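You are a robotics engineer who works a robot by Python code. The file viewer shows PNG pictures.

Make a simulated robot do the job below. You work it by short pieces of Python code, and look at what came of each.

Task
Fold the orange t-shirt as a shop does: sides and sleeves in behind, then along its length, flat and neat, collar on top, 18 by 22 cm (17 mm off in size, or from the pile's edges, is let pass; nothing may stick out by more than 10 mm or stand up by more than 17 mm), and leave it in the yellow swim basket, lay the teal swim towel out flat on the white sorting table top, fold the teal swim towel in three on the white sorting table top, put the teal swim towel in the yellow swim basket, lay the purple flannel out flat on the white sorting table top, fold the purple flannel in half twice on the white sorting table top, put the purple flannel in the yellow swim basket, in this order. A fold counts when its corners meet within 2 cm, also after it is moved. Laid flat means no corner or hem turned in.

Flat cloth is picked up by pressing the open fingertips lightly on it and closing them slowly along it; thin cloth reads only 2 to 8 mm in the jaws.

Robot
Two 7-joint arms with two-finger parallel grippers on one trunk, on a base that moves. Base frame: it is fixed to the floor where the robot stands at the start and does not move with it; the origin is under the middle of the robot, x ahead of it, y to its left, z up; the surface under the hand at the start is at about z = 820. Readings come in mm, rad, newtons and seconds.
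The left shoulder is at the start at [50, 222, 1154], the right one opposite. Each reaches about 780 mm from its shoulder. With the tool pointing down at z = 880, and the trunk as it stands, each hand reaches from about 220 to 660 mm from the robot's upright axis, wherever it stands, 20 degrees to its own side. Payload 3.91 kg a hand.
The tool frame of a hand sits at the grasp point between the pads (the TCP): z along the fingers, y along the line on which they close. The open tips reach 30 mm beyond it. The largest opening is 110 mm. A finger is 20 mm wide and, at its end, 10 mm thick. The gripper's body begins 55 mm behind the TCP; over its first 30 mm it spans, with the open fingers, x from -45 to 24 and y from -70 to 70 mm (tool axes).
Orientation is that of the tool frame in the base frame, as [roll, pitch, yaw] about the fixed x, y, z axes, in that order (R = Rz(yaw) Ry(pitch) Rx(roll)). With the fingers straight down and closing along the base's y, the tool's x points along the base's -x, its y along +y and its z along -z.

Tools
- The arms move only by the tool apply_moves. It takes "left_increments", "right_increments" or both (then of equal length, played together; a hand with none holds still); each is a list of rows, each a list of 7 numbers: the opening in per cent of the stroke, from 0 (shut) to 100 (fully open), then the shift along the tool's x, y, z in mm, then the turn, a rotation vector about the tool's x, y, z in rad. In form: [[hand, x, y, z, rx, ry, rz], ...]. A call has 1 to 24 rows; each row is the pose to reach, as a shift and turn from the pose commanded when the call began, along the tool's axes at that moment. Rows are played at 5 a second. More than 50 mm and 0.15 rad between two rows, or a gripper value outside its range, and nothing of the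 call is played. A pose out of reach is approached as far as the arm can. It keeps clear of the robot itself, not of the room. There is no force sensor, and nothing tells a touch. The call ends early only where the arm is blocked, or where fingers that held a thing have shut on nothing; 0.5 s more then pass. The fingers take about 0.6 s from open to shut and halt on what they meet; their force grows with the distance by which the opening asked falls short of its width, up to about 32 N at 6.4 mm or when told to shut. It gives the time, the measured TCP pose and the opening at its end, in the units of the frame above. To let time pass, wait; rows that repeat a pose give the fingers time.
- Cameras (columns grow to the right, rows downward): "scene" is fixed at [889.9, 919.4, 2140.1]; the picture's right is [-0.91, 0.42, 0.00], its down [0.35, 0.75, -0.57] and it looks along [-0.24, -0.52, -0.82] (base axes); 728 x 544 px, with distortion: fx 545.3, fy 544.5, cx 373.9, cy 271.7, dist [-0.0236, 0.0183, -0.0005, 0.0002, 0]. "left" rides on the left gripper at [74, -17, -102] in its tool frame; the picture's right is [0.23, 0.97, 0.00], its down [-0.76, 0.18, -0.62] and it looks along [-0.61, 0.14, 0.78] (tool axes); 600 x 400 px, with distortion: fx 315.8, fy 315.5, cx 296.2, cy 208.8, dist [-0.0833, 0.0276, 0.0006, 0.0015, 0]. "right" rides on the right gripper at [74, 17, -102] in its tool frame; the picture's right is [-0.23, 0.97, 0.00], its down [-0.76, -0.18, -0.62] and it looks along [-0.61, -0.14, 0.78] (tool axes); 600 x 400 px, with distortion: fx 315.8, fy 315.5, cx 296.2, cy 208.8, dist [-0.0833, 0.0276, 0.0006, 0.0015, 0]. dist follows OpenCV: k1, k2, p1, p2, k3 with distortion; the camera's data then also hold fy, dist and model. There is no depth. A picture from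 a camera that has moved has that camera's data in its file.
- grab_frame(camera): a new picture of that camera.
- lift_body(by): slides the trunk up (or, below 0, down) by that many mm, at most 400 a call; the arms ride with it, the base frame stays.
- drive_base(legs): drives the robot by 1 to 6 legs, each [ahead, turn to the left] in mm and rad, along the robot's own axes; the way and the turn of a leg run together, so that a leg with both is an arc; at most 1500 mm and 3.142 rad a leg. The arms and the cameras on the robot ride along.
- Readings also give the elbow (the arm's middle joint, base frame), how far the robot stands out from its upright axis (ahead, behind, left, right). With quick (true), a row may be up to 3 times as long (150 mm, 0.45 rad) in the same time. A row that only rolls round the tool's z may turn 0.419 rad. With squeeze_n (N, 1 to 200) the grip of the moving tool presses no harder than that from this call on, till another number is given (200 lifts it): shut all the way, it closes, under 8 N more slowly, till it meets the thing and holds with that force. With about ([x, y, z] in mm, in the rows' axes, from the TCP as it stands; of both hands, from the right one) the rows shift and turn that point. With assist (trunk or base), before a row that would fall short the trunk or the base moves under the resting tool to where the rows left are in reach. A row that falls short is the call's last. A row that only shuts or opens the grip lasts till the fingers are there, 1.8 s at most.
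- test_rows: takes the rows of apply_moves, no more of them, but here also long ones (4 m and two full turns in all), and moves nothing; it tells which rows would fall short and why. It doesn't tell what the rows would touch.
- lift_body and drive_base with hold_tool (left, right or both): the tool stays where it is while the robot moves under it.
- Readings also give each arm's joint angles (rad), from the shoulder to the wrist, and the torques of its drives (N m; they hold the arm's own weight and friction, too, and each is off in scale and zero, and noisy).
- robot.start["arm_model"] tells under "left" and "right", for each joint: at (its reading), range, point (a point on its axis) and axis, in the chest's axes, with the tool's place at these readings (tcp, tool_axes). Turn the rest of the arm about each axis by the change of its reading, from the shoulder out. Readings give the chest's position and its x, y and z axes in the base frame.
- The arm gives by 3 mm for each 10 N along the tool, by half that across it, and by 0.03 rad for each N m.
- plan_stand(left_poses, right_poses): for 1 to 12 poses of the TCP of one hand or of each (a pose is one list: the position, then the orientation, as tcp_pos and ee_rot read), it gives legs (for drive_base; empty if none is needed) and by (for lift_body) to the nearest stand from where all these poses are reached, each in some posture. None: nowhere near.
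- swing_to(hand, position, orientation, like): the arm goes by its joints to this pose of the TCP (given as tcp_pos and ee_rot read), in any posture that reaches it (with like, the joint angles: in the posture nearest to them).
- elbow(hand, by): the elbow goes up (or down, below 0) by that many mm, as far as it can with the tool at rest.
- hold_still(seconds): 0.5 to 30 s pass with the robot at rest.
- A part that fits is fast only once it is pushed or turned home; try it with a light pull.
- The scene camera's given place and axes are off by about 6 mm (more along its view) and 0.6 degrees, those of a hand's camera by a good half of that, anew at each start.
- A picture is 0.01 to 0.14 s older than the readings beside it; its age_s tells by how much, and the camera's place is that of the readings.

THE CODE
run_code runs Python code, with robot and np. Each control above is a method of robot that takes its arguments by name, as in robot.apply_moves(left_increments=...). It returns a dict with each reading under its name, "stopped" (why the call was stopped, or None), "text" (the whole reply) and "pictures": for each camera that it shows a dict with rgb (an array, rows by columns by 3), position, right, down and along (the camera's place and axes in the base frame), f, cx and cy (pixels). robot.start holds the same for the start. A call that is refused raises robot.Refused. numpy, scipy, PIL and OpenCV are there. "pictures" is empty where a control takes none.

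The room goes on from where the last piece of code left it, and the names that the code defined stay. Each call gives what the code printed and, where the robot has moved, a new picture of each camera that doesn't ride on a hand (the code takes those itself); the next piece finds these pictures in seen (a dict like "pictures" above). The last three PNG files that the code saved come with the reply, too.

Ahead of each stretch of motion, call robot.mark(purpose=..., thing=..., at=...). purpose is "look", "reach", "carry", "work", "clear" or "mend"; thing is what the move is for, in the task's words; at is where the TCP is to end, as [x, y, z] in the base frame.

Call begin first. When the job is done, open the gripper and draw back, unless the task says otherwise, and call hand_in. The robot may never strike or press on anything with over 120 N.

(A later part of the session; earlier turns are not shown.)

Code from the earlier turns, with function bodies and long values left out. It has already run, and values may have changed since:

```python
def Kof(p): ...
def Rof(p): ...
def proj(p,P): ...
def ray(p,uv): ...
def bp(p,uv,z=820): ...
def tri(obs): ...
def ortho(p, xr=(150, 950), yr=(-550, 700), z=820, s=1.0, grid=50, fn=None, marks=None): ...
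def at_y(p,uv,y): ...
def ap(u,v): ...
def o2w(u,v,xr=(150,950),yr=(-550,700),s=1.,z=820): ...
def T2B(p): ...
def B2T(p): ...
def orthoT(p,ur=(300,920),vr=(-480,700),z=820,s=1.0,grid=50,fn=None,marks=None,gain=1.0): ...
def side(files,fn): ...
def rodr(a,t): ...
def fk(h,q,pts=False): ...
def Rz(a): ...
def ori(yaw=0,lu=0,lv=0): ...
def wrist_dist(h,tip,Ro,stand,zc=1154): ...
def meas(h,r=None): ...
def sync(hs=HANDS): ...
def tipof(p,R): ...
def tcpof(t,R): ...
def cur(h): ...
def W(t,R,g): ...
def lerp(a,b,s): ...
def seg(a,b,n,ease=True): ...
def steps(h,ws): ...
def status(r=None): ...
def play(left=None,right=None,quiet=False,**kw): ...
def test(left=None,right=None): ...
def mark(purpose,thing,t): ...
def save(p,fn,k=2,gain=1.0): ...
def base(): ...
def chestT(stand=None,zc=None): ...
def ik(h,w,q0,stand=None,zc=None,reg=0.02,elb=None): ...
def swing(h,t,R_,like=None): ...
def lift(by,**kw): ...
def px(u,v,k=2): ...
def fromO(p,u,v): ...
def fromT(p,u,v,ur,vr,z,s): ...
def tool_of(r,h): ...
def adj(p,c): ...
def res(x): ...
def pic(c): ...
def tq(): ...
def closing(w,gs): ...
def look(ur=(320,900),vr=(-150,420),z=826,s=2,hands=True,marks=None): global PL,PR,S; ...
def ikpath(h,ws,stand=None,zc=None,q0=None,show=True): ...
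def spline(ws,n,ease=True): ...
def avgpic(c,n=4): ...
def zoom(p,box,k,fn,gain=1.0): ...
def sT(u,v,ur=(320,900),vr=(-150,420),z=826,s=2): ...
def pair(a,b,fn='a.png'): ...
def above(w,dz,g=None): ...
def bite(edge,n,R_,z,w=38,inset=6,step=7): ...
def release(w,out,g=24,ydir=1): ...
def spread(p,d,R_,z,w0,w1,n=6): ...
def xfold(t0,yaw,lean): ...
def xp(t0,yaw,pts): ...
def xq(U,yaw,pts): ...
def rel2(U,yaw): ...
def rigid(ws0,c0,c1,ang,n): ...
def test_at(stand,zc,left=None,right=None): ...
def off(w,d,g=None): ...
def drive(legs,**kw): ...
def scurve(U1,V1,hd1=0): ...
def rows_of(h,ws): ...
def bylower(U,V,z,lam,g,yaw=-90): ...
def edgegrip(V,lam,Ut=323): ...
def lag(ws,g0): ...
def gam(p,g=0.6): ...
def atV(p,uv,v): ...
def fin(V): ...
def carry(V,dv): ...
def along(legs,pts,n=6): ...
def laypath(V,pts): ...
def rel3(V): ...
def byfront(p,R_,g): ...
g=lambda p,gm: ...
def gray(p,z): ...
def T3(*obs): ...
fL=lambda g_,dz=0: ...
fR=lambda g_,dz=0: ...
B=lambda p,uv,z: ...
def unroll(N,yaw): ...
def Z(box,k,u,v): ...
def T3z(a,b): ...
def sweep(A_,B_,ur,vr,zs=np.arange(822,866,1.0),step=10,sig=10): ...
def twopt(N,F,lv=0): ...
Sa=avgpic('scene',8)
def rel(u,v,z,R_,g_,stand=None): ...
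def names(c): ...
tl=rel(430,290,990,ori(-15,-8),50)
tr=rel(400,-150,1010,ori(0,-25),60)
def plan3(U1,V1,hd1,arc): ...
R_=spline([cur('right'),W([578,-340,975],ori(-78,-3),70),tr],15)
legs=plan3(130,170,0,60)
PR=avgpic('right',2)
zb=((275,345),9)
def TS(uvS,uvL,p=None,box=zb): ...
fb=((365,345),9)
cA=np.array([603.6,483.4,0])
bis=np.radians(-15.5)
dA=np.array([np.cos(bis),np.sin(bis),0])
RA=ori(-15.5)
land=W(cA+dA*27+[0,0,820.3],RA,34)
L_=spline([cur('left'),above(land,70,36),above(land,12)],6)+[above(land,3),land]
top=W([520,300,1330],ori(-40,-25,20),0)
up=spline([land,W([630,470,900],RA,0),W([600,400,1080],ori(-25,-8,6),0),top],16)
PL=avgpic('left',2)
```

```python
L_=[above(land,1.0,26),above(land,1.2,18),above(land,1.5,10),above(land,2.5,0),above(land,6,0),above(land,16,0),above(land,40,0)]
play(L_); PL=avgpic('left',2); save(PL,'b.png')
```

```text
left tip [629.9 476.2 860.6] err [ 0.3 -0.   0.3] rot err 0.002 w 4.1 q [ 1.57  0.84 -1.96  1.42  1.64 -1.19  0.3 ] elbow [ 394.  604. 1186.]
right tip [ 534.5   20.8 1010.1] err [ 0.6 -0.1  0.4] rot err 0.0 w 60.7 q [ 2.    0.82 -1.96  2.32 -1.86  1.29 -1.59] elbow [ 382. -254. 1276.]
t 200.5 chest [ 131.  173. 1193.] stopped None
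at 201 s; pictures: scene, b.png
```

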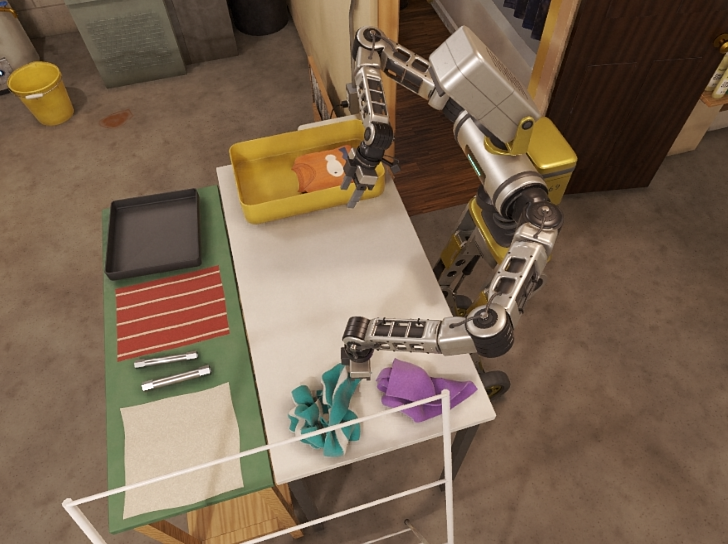

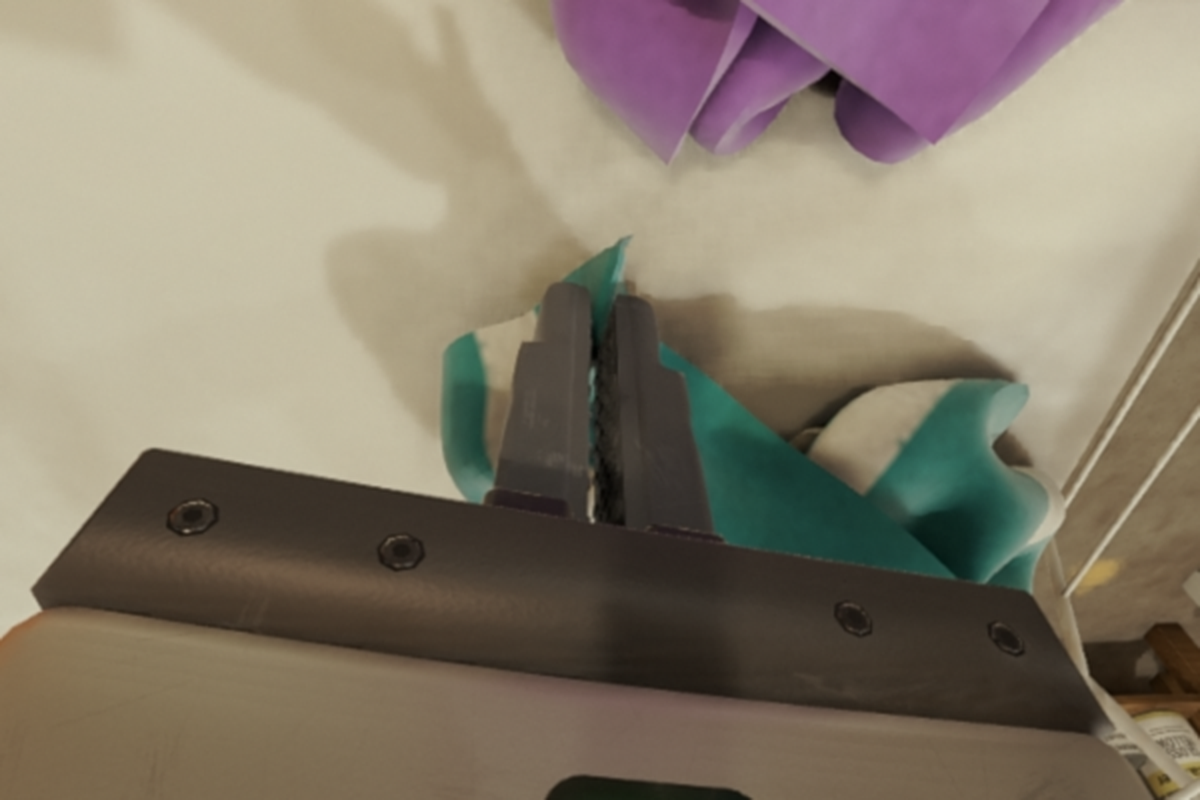

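```python
top=W([590,270,1360],ori(-15,-25,15),0)
L_=spline([cur('left'),W([655,440,980],ori(-15,-4,2),0),W([650,340,1170],ori(-15,-14,8),0),top],17)
pre=W([560,20,1120],ori(-90,0,-85),70)
R_=seg(cur('right'),pre,17)
print(steps('left',L_),steps('right',R_)); r=test(L_,R_)
ikpath('left',L_[1::3]); ikpath('right',R_[1::3])
```

```text
(np.float64(40.26434080264253), 0.04129718341760625) (np.float64(8.371434933433465), 0.1742297539439518)
every row is in reach
   left [643. 465. 905.] [ 1.65  0.83 -1.93  1.44  1.66 -1.26  0.32] 0.0 [ 395.  603. 1204.]
   left [655. 433. 997.] [ 1.81  0.81 -1.85  1.49  1.73 -1.38  0.38] 0.0 [ 395.  599. 1239.]
   left [ 653.  377. 1100.] [ 1.97  0.75 -1.76  1.53  1.81 -1.48  0.51] 0.0 [ 395.  584. 1280.]
   left [ 646.  325. 1205.] [ 2.13  0.64 -1.65  1.47  1.89 -1.55  0.59] 0.0 [ 395.  557. 1324.]
   left [ 618.  290. 1297.] [ 2.27  0.57 -1.57  1.41  1.95 -1.62  0.67] 0.0 [ 381.  539. 1362.]
   left [ 590.  270. 1360.] [ 2.38  0.51 -1.51  1.34  2.   -1.67  0.71] 0.0 [ 366.  523. 1389.]
   right [ 536.   21. 1018.] [ 1.99  0.87 -1.91  2.24 -1.68  1.25 -1.65] 0.0 [ 372. -265. 1271.]
   right [ 540.   21. 1037.] [ 1.94  0.96 -1.82  2.05 -1.32  1.23 -1.76] 0.0 [ 357. -281. 1256.]
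   right [ 546.   21. 1061.] [ 1.83  1.03 -1.74  1.83 -0.93  1.24 -1.81] 0.0 [ 347. -293. 1234.]
   right [ 552.   20. 1085.] [ 1.7   1.09 -1.7   1.69 -0.57  1.22 -1.78] 0.0 [ 335. -304. 1211.]
   right [ 557.   20. 1106.] [ 1.59  1.16 -1.68  1.68 -0.27  1.14 -1.72] 0.0 [ 318. -314. 1193.]
   right [ 560.   20. 1120.] [ 1.51  1.22 -1.67  1.73 -0.06  1.05 -1.69] 0.0 [ 302. -321. 1183.]
at 201 s; pictures: scene
```

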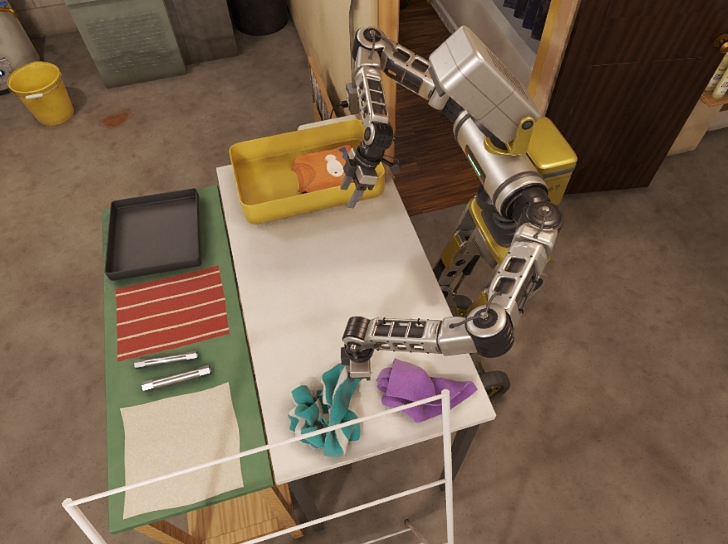

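```python
L_=spline([cur('left'),W([655,440,980],ori(-15,-4,2),0),W([650,340,1170],ori(-15,-14,8),0),top],18)
R_=seg(cur('right'),pre,18,ease=False)
print(steps('left',L_),steps('right',R_))
mark('work','teal swim towel',top[0])
play(L_,R_)
S=avgpic('scene',3); PL=avgpic('left',2); PR=avgpic('right',2); save(PL,'b.png'); save(PR,'c.png'); zoom(S,(270,190,470,400),5,'a.png')
```

```text
(np.float64(38.07051165975694), 0.03840987735686213) (np.float64(8.071231844208796), 0.12812641163904742)
left tip [ 590.7  270.1 1360.1] err [0.7 0.1 0.1] rot err 0.003 w 4.1 q [ 2.37  0.51 -1.5   1.34  1.99 -1.68  0.71] elbow [ 367.  522. 1389.]
right tip [ 561.3   19.6 1119.7] err [ 1.3 -0.4 -0.3] rot err 0.003 w 69.6 q [ 1.52  1.22 -1.68  1.72 -0.05  1.06 -1.7 ] elbow [ 303. -321. 1184.]
t 204.8 chest [ 132.  173. 1193.] stopped None
at 206 s; pictures: scene, b.png, c.png, a.png
```

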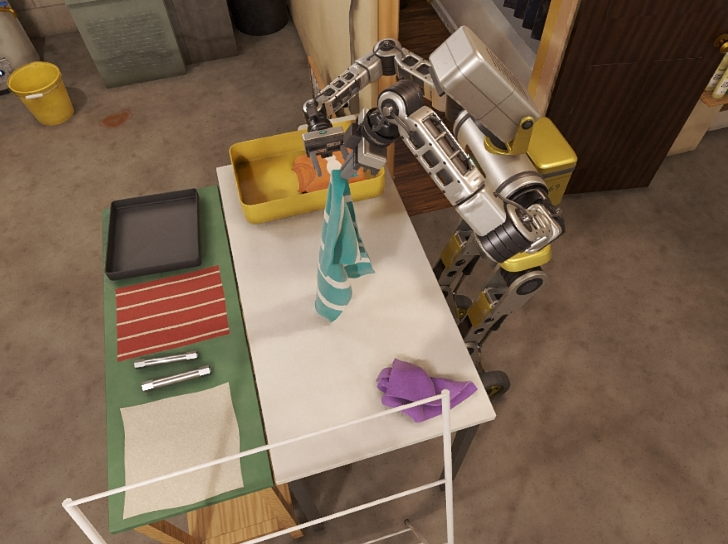

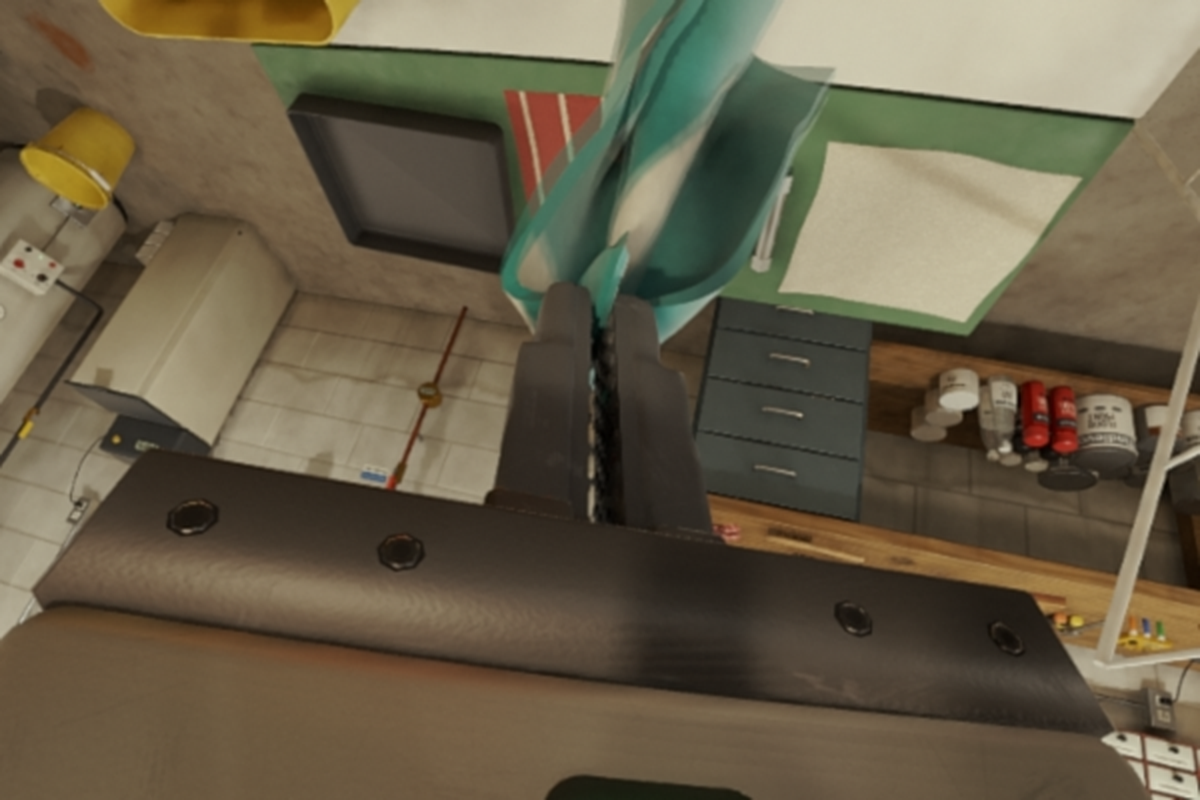

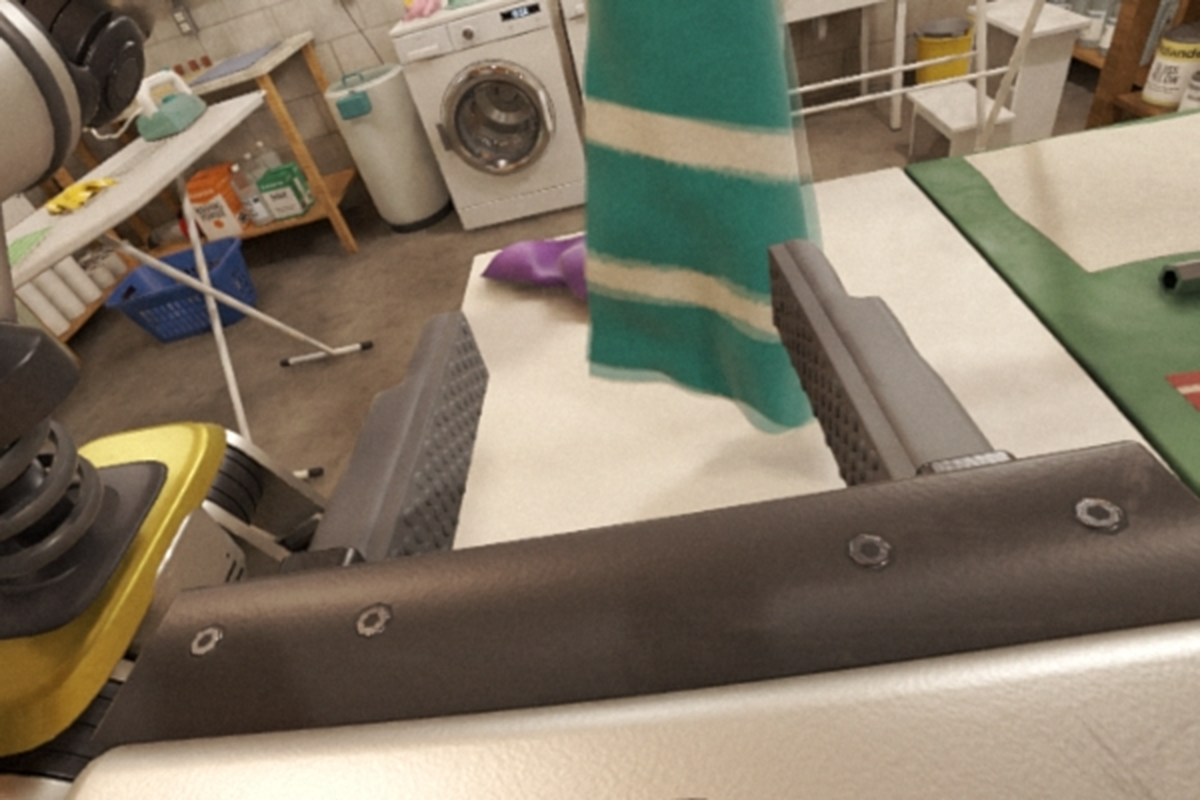

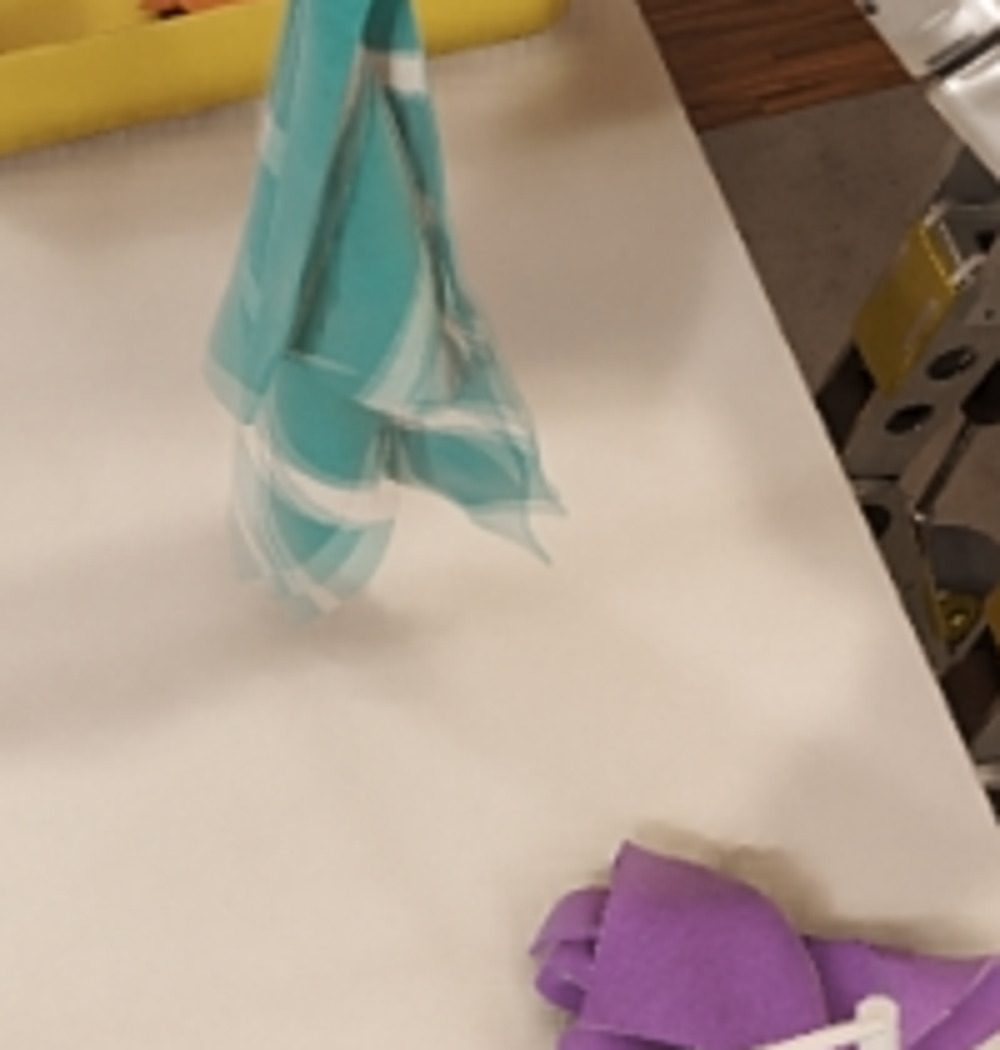

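```python
S=pic('scene'); PL=pic('left'); PR=pic('right'); save(PL,'b.png'); save(PR,'c.png'); zoom(S,(290,160,400,335),6,'a.png')
print(S.get('age_s'))
```

```text
0.041
at 210 s; pictures: b.png, c.png, a.png
```

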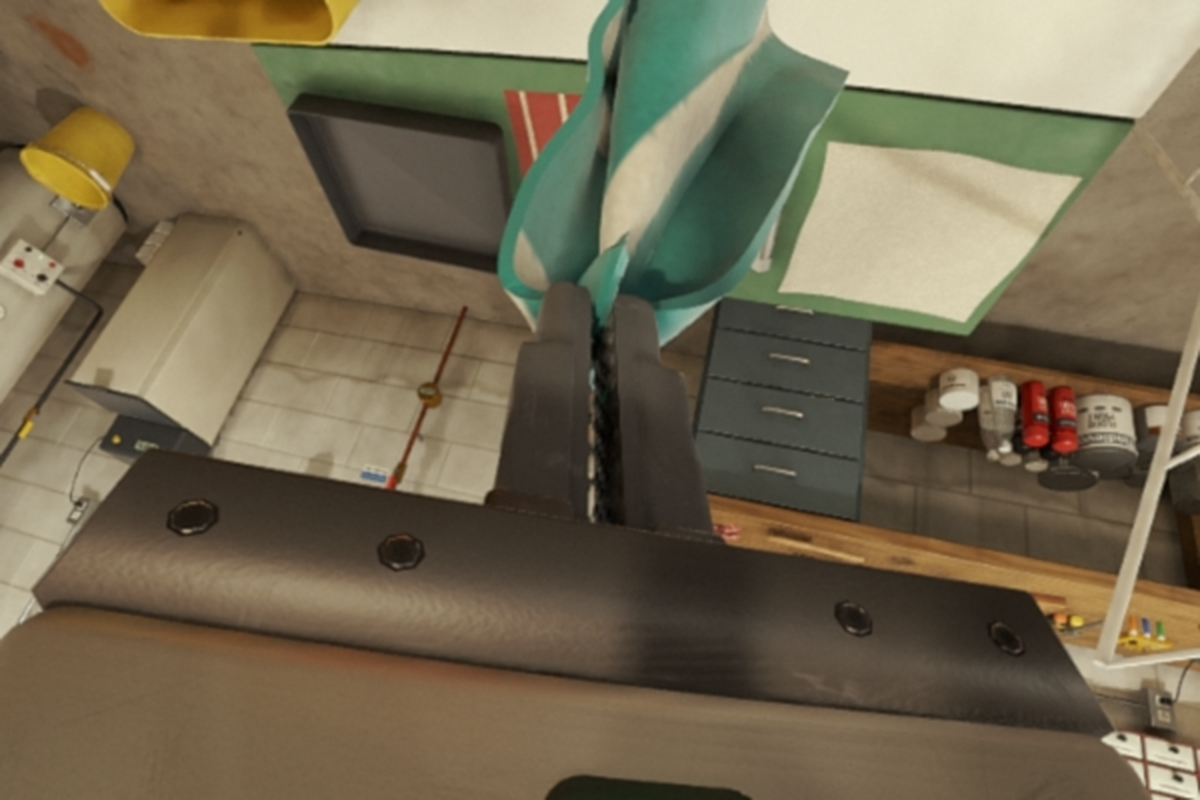

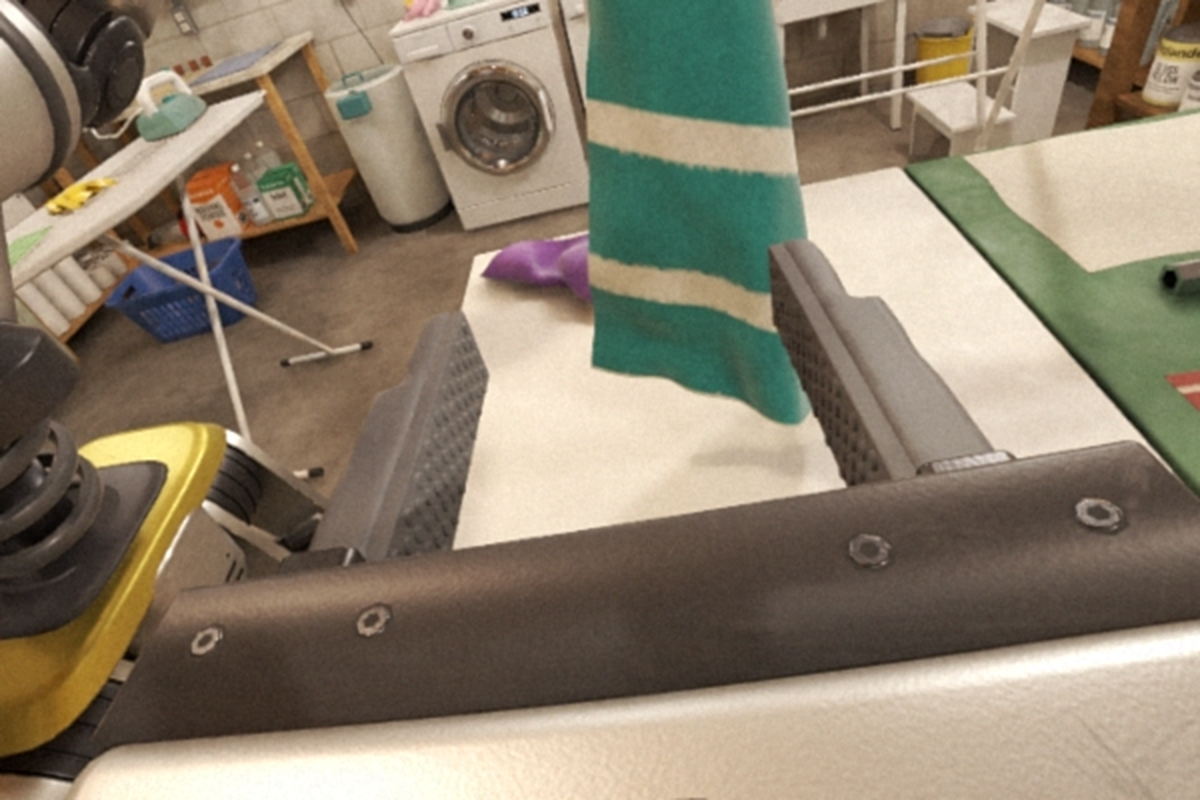

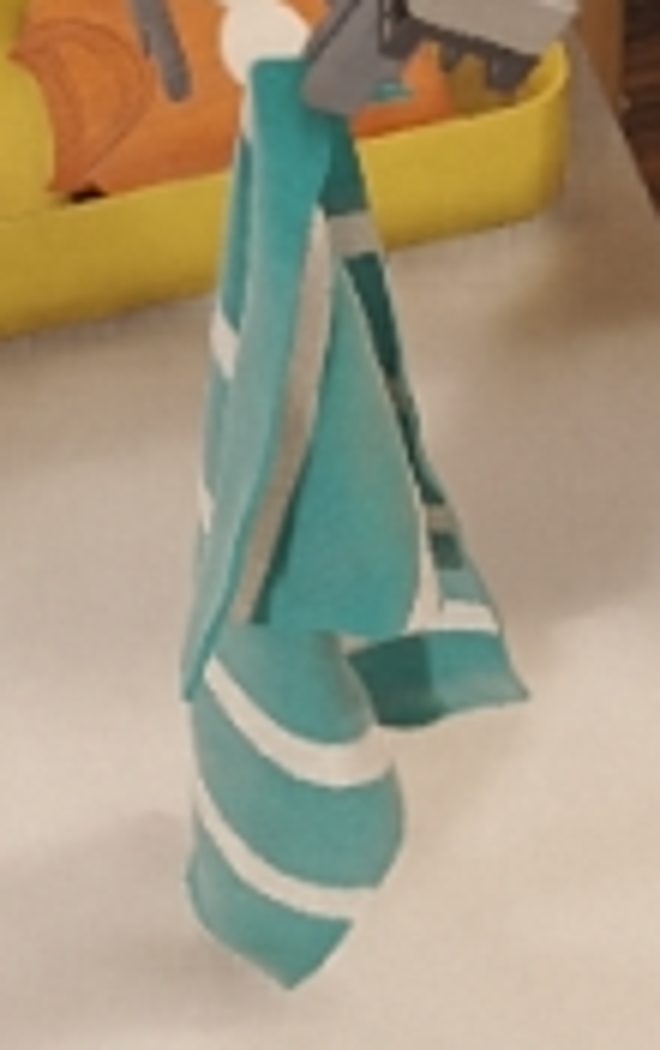

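```python
sb=((290,160),6)
def TT(*obs):
    X,e=tri([(p,(Z(sb[0],sb[1],*uv) if p is S else px(*uv))) for p,uv in obs]); return B2T(X).round(1),np.round(e,1)
cD=TT((S,(188,700)),(PL,(848,72))); cB=TT((S,(528,697)),(PR,(593,365)))
print('D',cD,'B',cB)
print('stripe at B',TT((S,(498,632)),(PR,(591,290))),TT((S,(485,602)),(PR,(590,252))),TT((S,(455,510)),(PR,(588,100))))
tp=cur('left')[0]; print(np.linalg.norm(cD[0]-tp),np.linalg.norm(cB[0]-tp))
for z in (830,850,870,890): print(z,B2T(bp(S,Z(sb[0],sb[1],290,988),z)[0]).round())
```

```text
D (array([ 674.1,  340.1, 1128.5]), array([1.2, 1.2])) B (array([515.2, 246.9, 928. ]), array([2.4, 2.4]))
stripe at B (array([528.5, 249. , 987.4]), array([1.4, 1.4])) (array([ 534.2,  250.2, 1013.6]), array([1.1, 1.1])) (array([ 551.2,  262.5, 1098.8]), array([2.7, 2.7]))
256.08410727727716 439.03604635610503
830 [644. 303. 830.]
850 [646. 314. 850.]
870 [648. 325. 870.]
890 [650. 336. 890.]
at 210 s; pictures: none, as the robot has not moved
```

```python
top2=W([560,300,1365],ori(-130,-12,14),0)
L_=seg(cur('left'),top2,18)
pre2=W([565,30,1140],ori(-90,0,-90),70)
R_=seg(cur('right'),pre2,18)
print(steps('left',L_)); r=test(L_,R_); ikpath('left',L_[2::3])
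if 'every row' in r['text']:
    mark('work','teal swim towel',top2[0])
    play(L_,R_)
```

```text
(np.float64(2.739770368757873), 0.14165210199662076)
every row is in reach
   left [ 586.  274. 1361.] [ 2.35  0.53 -1.46  1.34  1.99 -1.7   0.48] 0.0 [ 370.  528. 1383.]
   left [ 581.  279. 1361.] [ 2.32  0.54 -1.41  1.32  2.01 -1.74  0.12] 0.0 [ 374.  530. 1377.]
   left [ 575.  285. 1362.] [ 2.29  0.53 -1.36  1.28  2.02 -1.81 -0.3 ] 0.0 [ 380.  529. 1372.]
   left [ 569.  291. 1364.] [ 2.27  0.51 -1.31  1.24  2.01 -1.89 -0.72] 0.0 [ 385.  524. 1370.]
   left [ 564.  296. 1364.] [ 2.26  0.49 -1.28  1.21  2.   -1.96 -1.07] 0.0 [ 388.  519. 1370.]
   left [ 560.  300. 1365.] [ 2.25  0.48 -1.26  1.19  1.99 -2.   -1.29] 0.0 [ 390.  515. 1370.]
left tip [ 560.6  300.3 1365.1] err [0.6 0.3 0.1] rot err 0.003 w 3.7 q [ 2.36  0.49 -1.45  1.18  2.11 -1.92 -1.35] elbow [ 372.  519. 1387.]
right tip [ 565.    29.5 1139.4] err [ 0.  -0.5 -0.6] rot err 0.004 w 69.6 q [ 1.49  1.19 -1.64  1.72  0.03  1.05 -1.73] elbow [ 310. -318. 1181.]
t 217.3 chest [ 131.  173. 1193.] stopped None
at 217 s; pictures: scene
```

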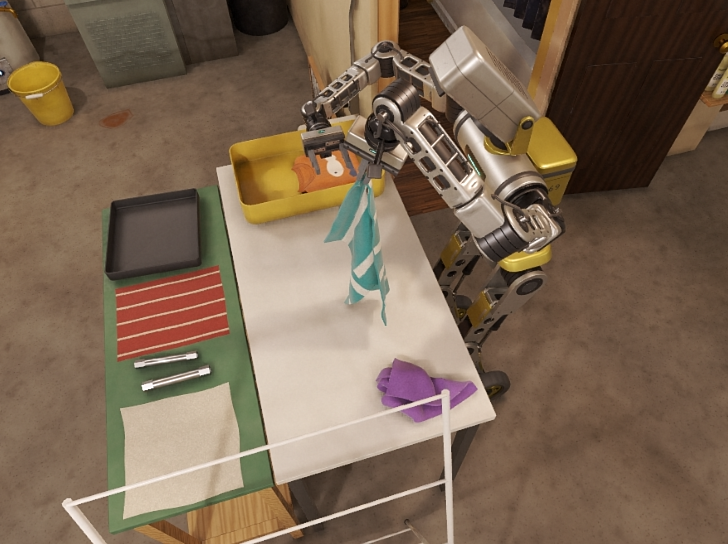

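```python
S=pic('scene'); PL=pic('left'); PR=pic('right'); save(PL,'b.png'); save(PR,'c.png'); zoom(S,(290,160,420,345),6,'a.png')
```

```text
at 219 s; pictures: b.png, c.png, a.png
```

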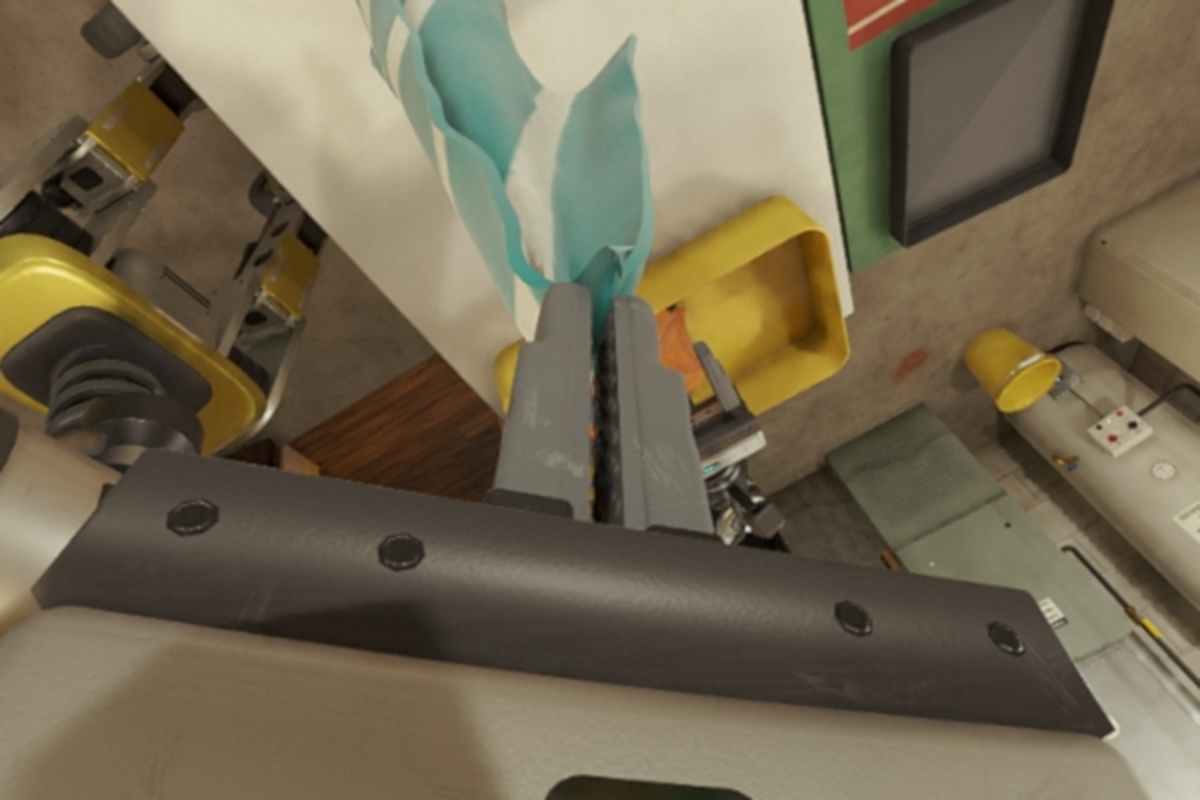

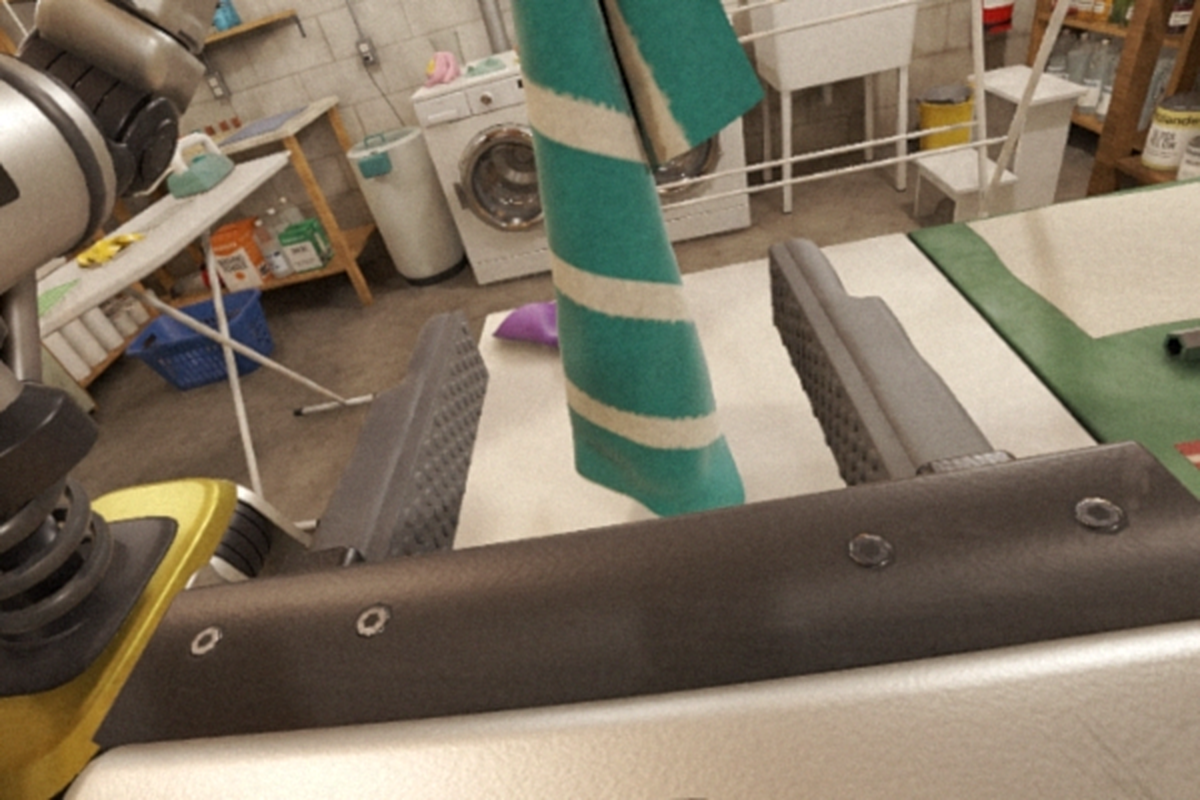

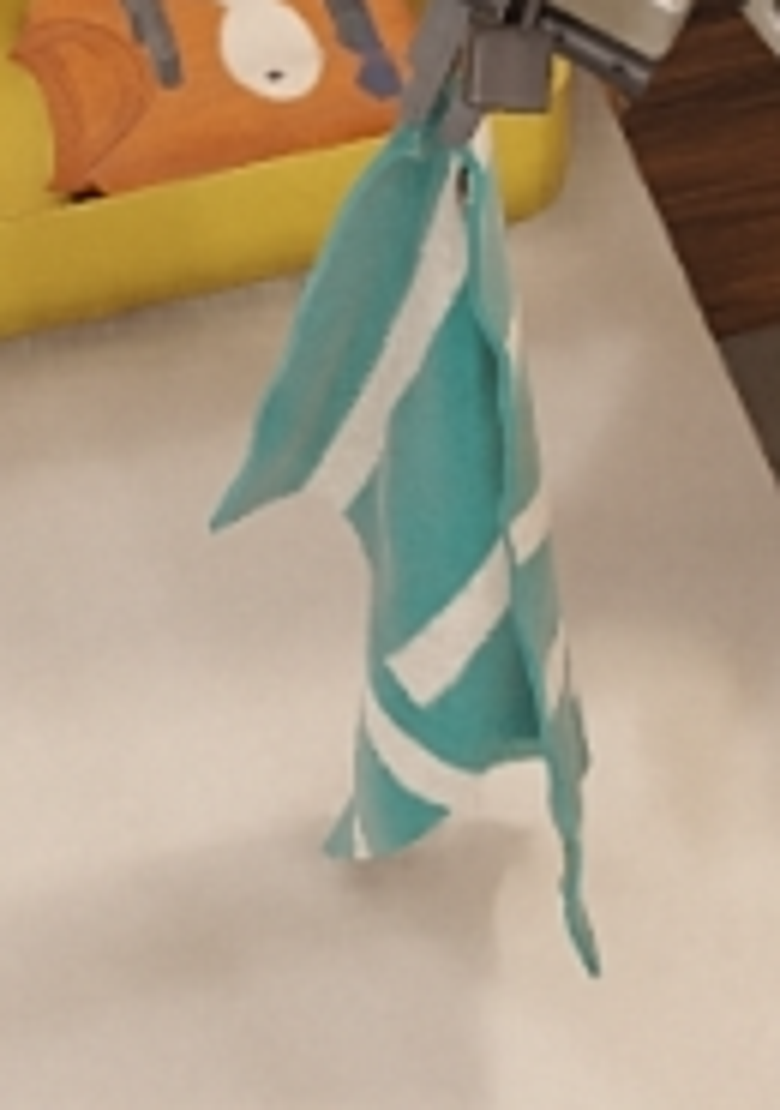

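```python
cD=TT((S,(212,530)),(PL,(633,35)),(PR,(762,97))); print('D',cD)
s1=TT((S,(303,490)),(PL,(573,97)),(PR,(692,148))); print(s1)
s2=TT((S,(343,515)),(PL,(541,90)),(PR,(657,168))); print(s2)
def epi(p1,uv1,p2,uvs):
    """best match of uv1 on a polyline of p2"""
    best=None
    for a,b in zip(uvs,uvs[1:]):
        for s_ in np.linspace(0,1,21):
            uv=np.array(a)*(1-s_)+np.array(b)*s_; X,e=TT((p1,uv1),(p2,tuple(uv)))
            if best is None or e.sum()<best[1].sum(): best=(X,e)
    return best
edgeS=[(212,530),(245,470),(255,420),(290,330),(330,230),(365,160)]
for uv in [(745,55),(733,28),(722,2)]: print(epi(PR,uv,S,edgeS))
print('B',B2T(bp(S,Z(sb[0],sb[1],597,975),930)[0]).round())
D0=cD[0]; e_dc=(s1[0]-D0)/np.linalg.norm(s1[0]-D0); print(e_dc)
```

```text
D (array([ 647. ,  259.6, 1122.6]), array([1.3, 0.8, 2. ]))
(array([ 605.3,  242. , 1109.7]), array([0.4, 1.8, 2.1]))
(array([ 589.8,  251.8, 1100.1]), array([2. , 0.3, 1.7]))
(array([ 644.2,  271.1, 1143. ]), array([0.2, 0.2]))
(array([ 639.4,  273.2, 1156.7]), array([0.1, 0.1]))
(array([ 636. ,  276.9, 1169.3]), array([0.2, 0.2]))
B [528. 391. 930.]
[-0.88601956 -0.3739555  -0.27409238]
at 219 s; pictures: none, as the robot has not moved
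```

```python
e_da=np.array([636,276.9,1169.3])-D0; e_da/=np.linalg.norm(e_da)
def frame(z,x):
    z=np.array(z,float)/np.linalg.norm(z); x=np.array(x,float)-z*(np.array(x)@z); x/=np.linalg.norm(x); return np.stack([x,np.cross(z,x),z],1)
cl=cur('left')
for ang,tip in ((-60,[510,225,1350]),(-60,[500,210,1335]),(-70,[490,210,1335])):
    M=Rz(np.radians(ang)); t3=W(tip,M@cl[1],0)
    Dn=t3[0]+M@(D0-cl[0]); zt=Rz(np.radians(-14))@M@e_dc; Rg=frame(zt,M@e_da)
    pre3=W(Dn-zt*70+Rg[:,0]*12,Rg,70)
    L_=seg(cl,t3,10); R_=seg(cur('right'),pre3,10)
    print(ang,Dn.round(),zt.round(2),pre3[0].round(),steps('left',L_),steps('right',R_)); test(L_,R_+[off(pre3,zt*90)])
```

```text
-60 [ 519.  129. 1108.] [-0.6   0.75 -0.27] [ 562.   82. 1138.] (np.float64(10.862679936508696), 0.13326033750672442) (np.float64(8.029407204536842), 0.0986225305446464)
every row is in reach
-60 [ 509.  114. 1093.] [-0.6   0.75 -0.27] [ 552.   67. 1123.] (np.float64(13.529880416985542), 0.13326033750672442) (np.float64(6.007503159465599), 0.0986225305446464)
every row is in reach
-70 [ 482.  114. 1093.] [-0.46  0.84 -0.27] [ 517.   60. 1123.] (np.float64(14.154047190730449), 0.15547039375784527) (np.float64(6.398256021379982), 0.0821121814300744)
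every row is in reach
at 221 s; pictures: scene
```

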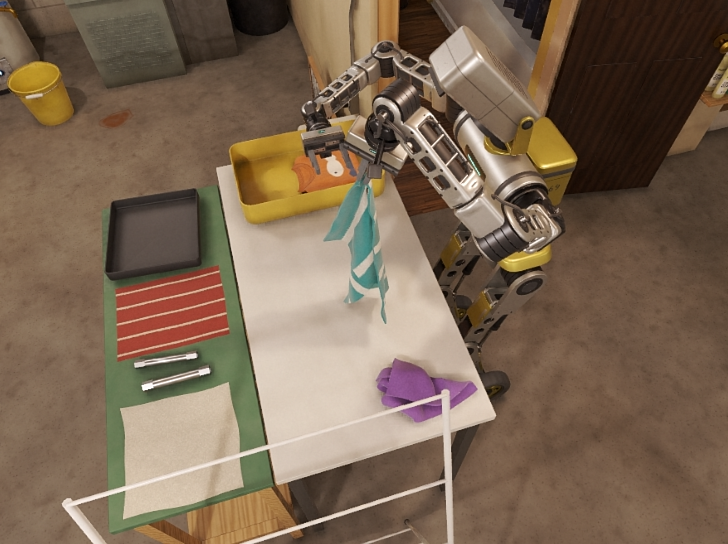

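```python
M=Rz(np.radians(-68)); t3=W([505,225,1358],M@cl[1],0)
Dn=t3[0]+M@(D0-cl[0]); zt=Rz(np.radians(-6))@M@e_dc; Rg=frame(zt,M@e_da)
pre3=W(Dn-zt*65+Rg[:,0]*12,Rg,70)
L_=seg(cl,t3,12); R_=seg(cur('right'),pre3,12)
r=test(L_,R_+[off(pre3,zt*90)])
if 'every row' in r['text']:
    mark('reach','teal swim towel',Dn)
    play(L_,R_)
```

```text
every row is in reach
left tip [ 506.2  225.1 1358. ] err [1.2 0.1 0. ] rot err 0.0 w 3.7 q [ 2.32  0.3  -1.46  1.04  2.42 -2.01 -2.34] elbow [ 392.  465. 1393.]
right tip [ 540.9   85.7 1143.9] err [-0.2 -0.2 -0.2] rot err 0.001 w 69.6 q [ 1.71  0.68 -1.77  1.28 -0.15  1.64 -1.27] elbow [ 423. -221. 1224.]
t 223.9 chest [ 131.  173. 1194.] stopped None
at 224 s; pictures: scene
```

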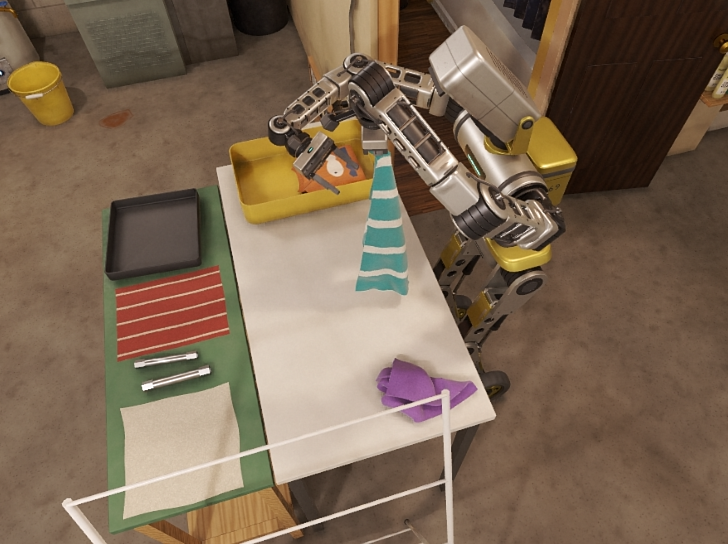

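```python
S=pic('scene'); PL=pic('left'); PR=pic('right'); save(PL,'b.png'); save(PR,'c.png'); sb=((320,130),6); zoom(S,(320,130,450,315),6,'a.png')
```

```text
at 224 s; pictures: b.png, c.png, a.png
```

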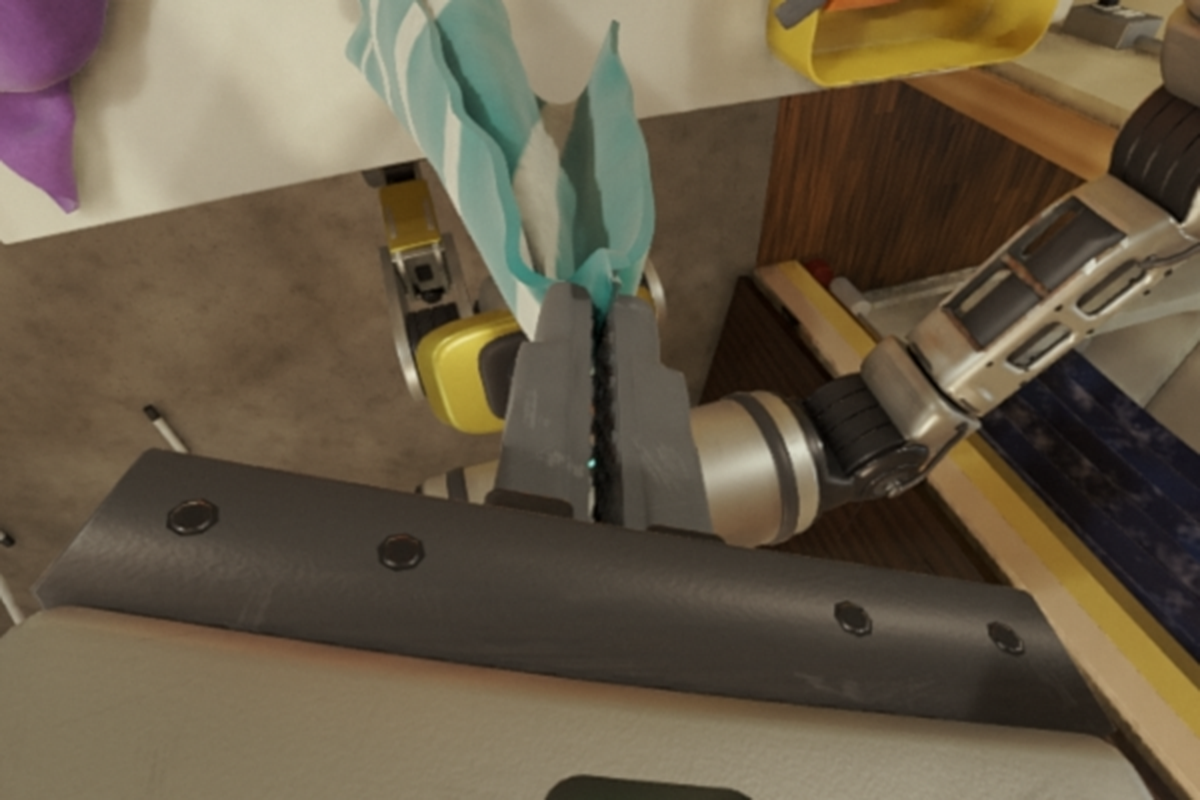

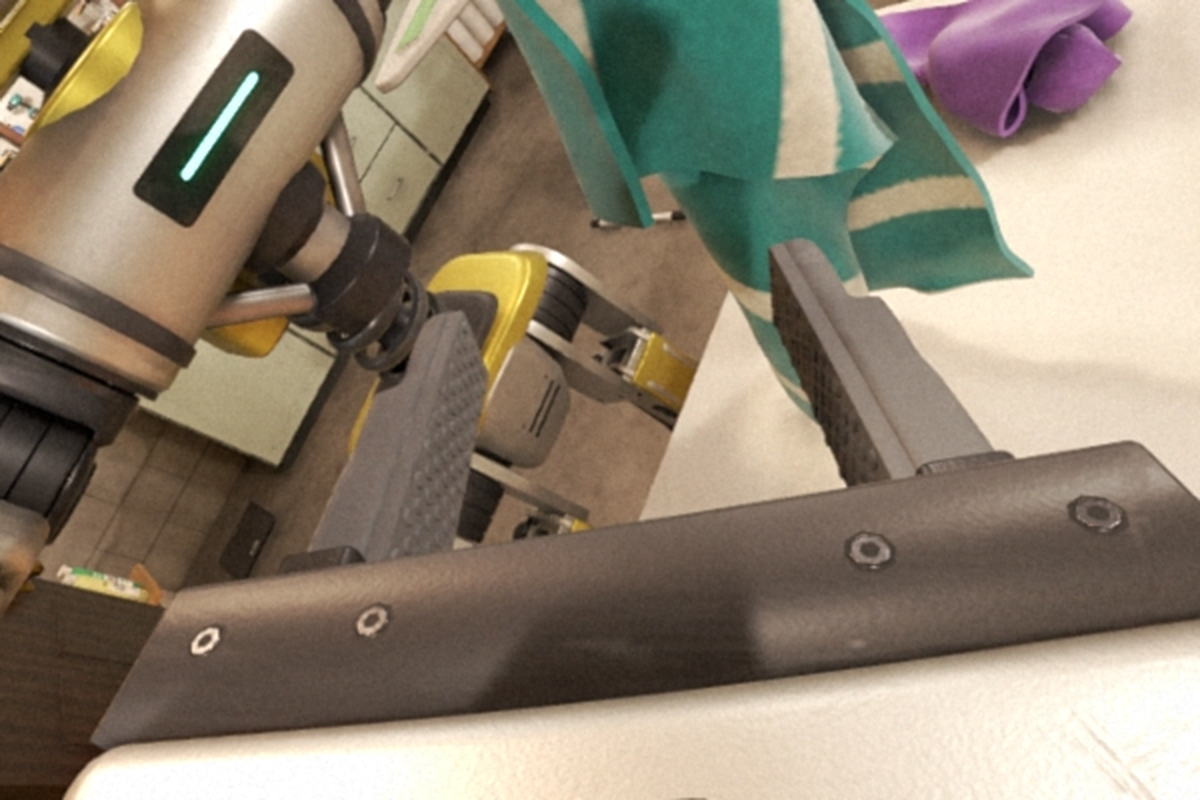

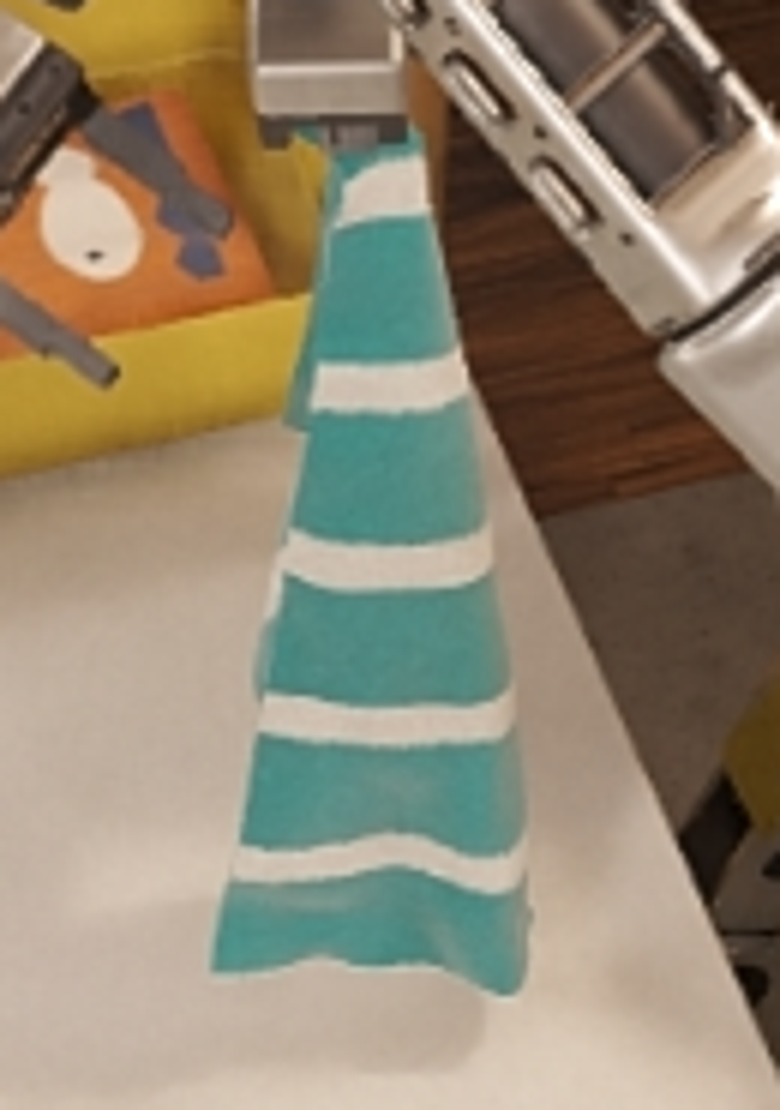

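```python
S=pic('scene'); PL=pic('left'); PR=pic('right')
zoom(PR,(240,0,380,130),7,'c.png'); zoom(PL,(240,0,380,130),7,'b.png')
cD=TT((PL,(615,22)),(PR,(648,226))); print(cD)
s1=TT((PL,(578,98)),(PR,(592,222))); print(s1)
cr=cur('right'); inT=lambda X,w=cr: (w[1].T@(np.array(X)-w[0])).round(1)
print(inT(cD[0]),inT(s1[0]))
eL_=[(615,22),(617,52),(630,90),(645,150),(655,205)]
for uv in [(625,165),(595,100),(570,45),(530,0)]:
    X,e=epi(PR,uv,PL,eL_); print(X,e,inT(X))
```

```text
(array([ 507.1,  139.6, 1113.5]), array([0.1, 0.1]))
(array([ 463.6,  158.1, 1098.6]), array([1.9, 1.9]))
[-8.2 11.4 69.2] [-19.6  -7.9 113.3]
[ 508.5  146.2 1134.4] [0. 0.] [13.4  7.9 67.5]
[ 508.1  152.6 1154.6] [0.1 0.1] [34.   3.1 67. ]
[ 508.4  157.1 1170.2] [0.1 0.1] [49.9 -0.3 65.9]
[ 504.3  159.  1184.7] [0.1 0.1] [62.9 -8.  65.9]
at 224 s; pictures: c.png, b.png
```

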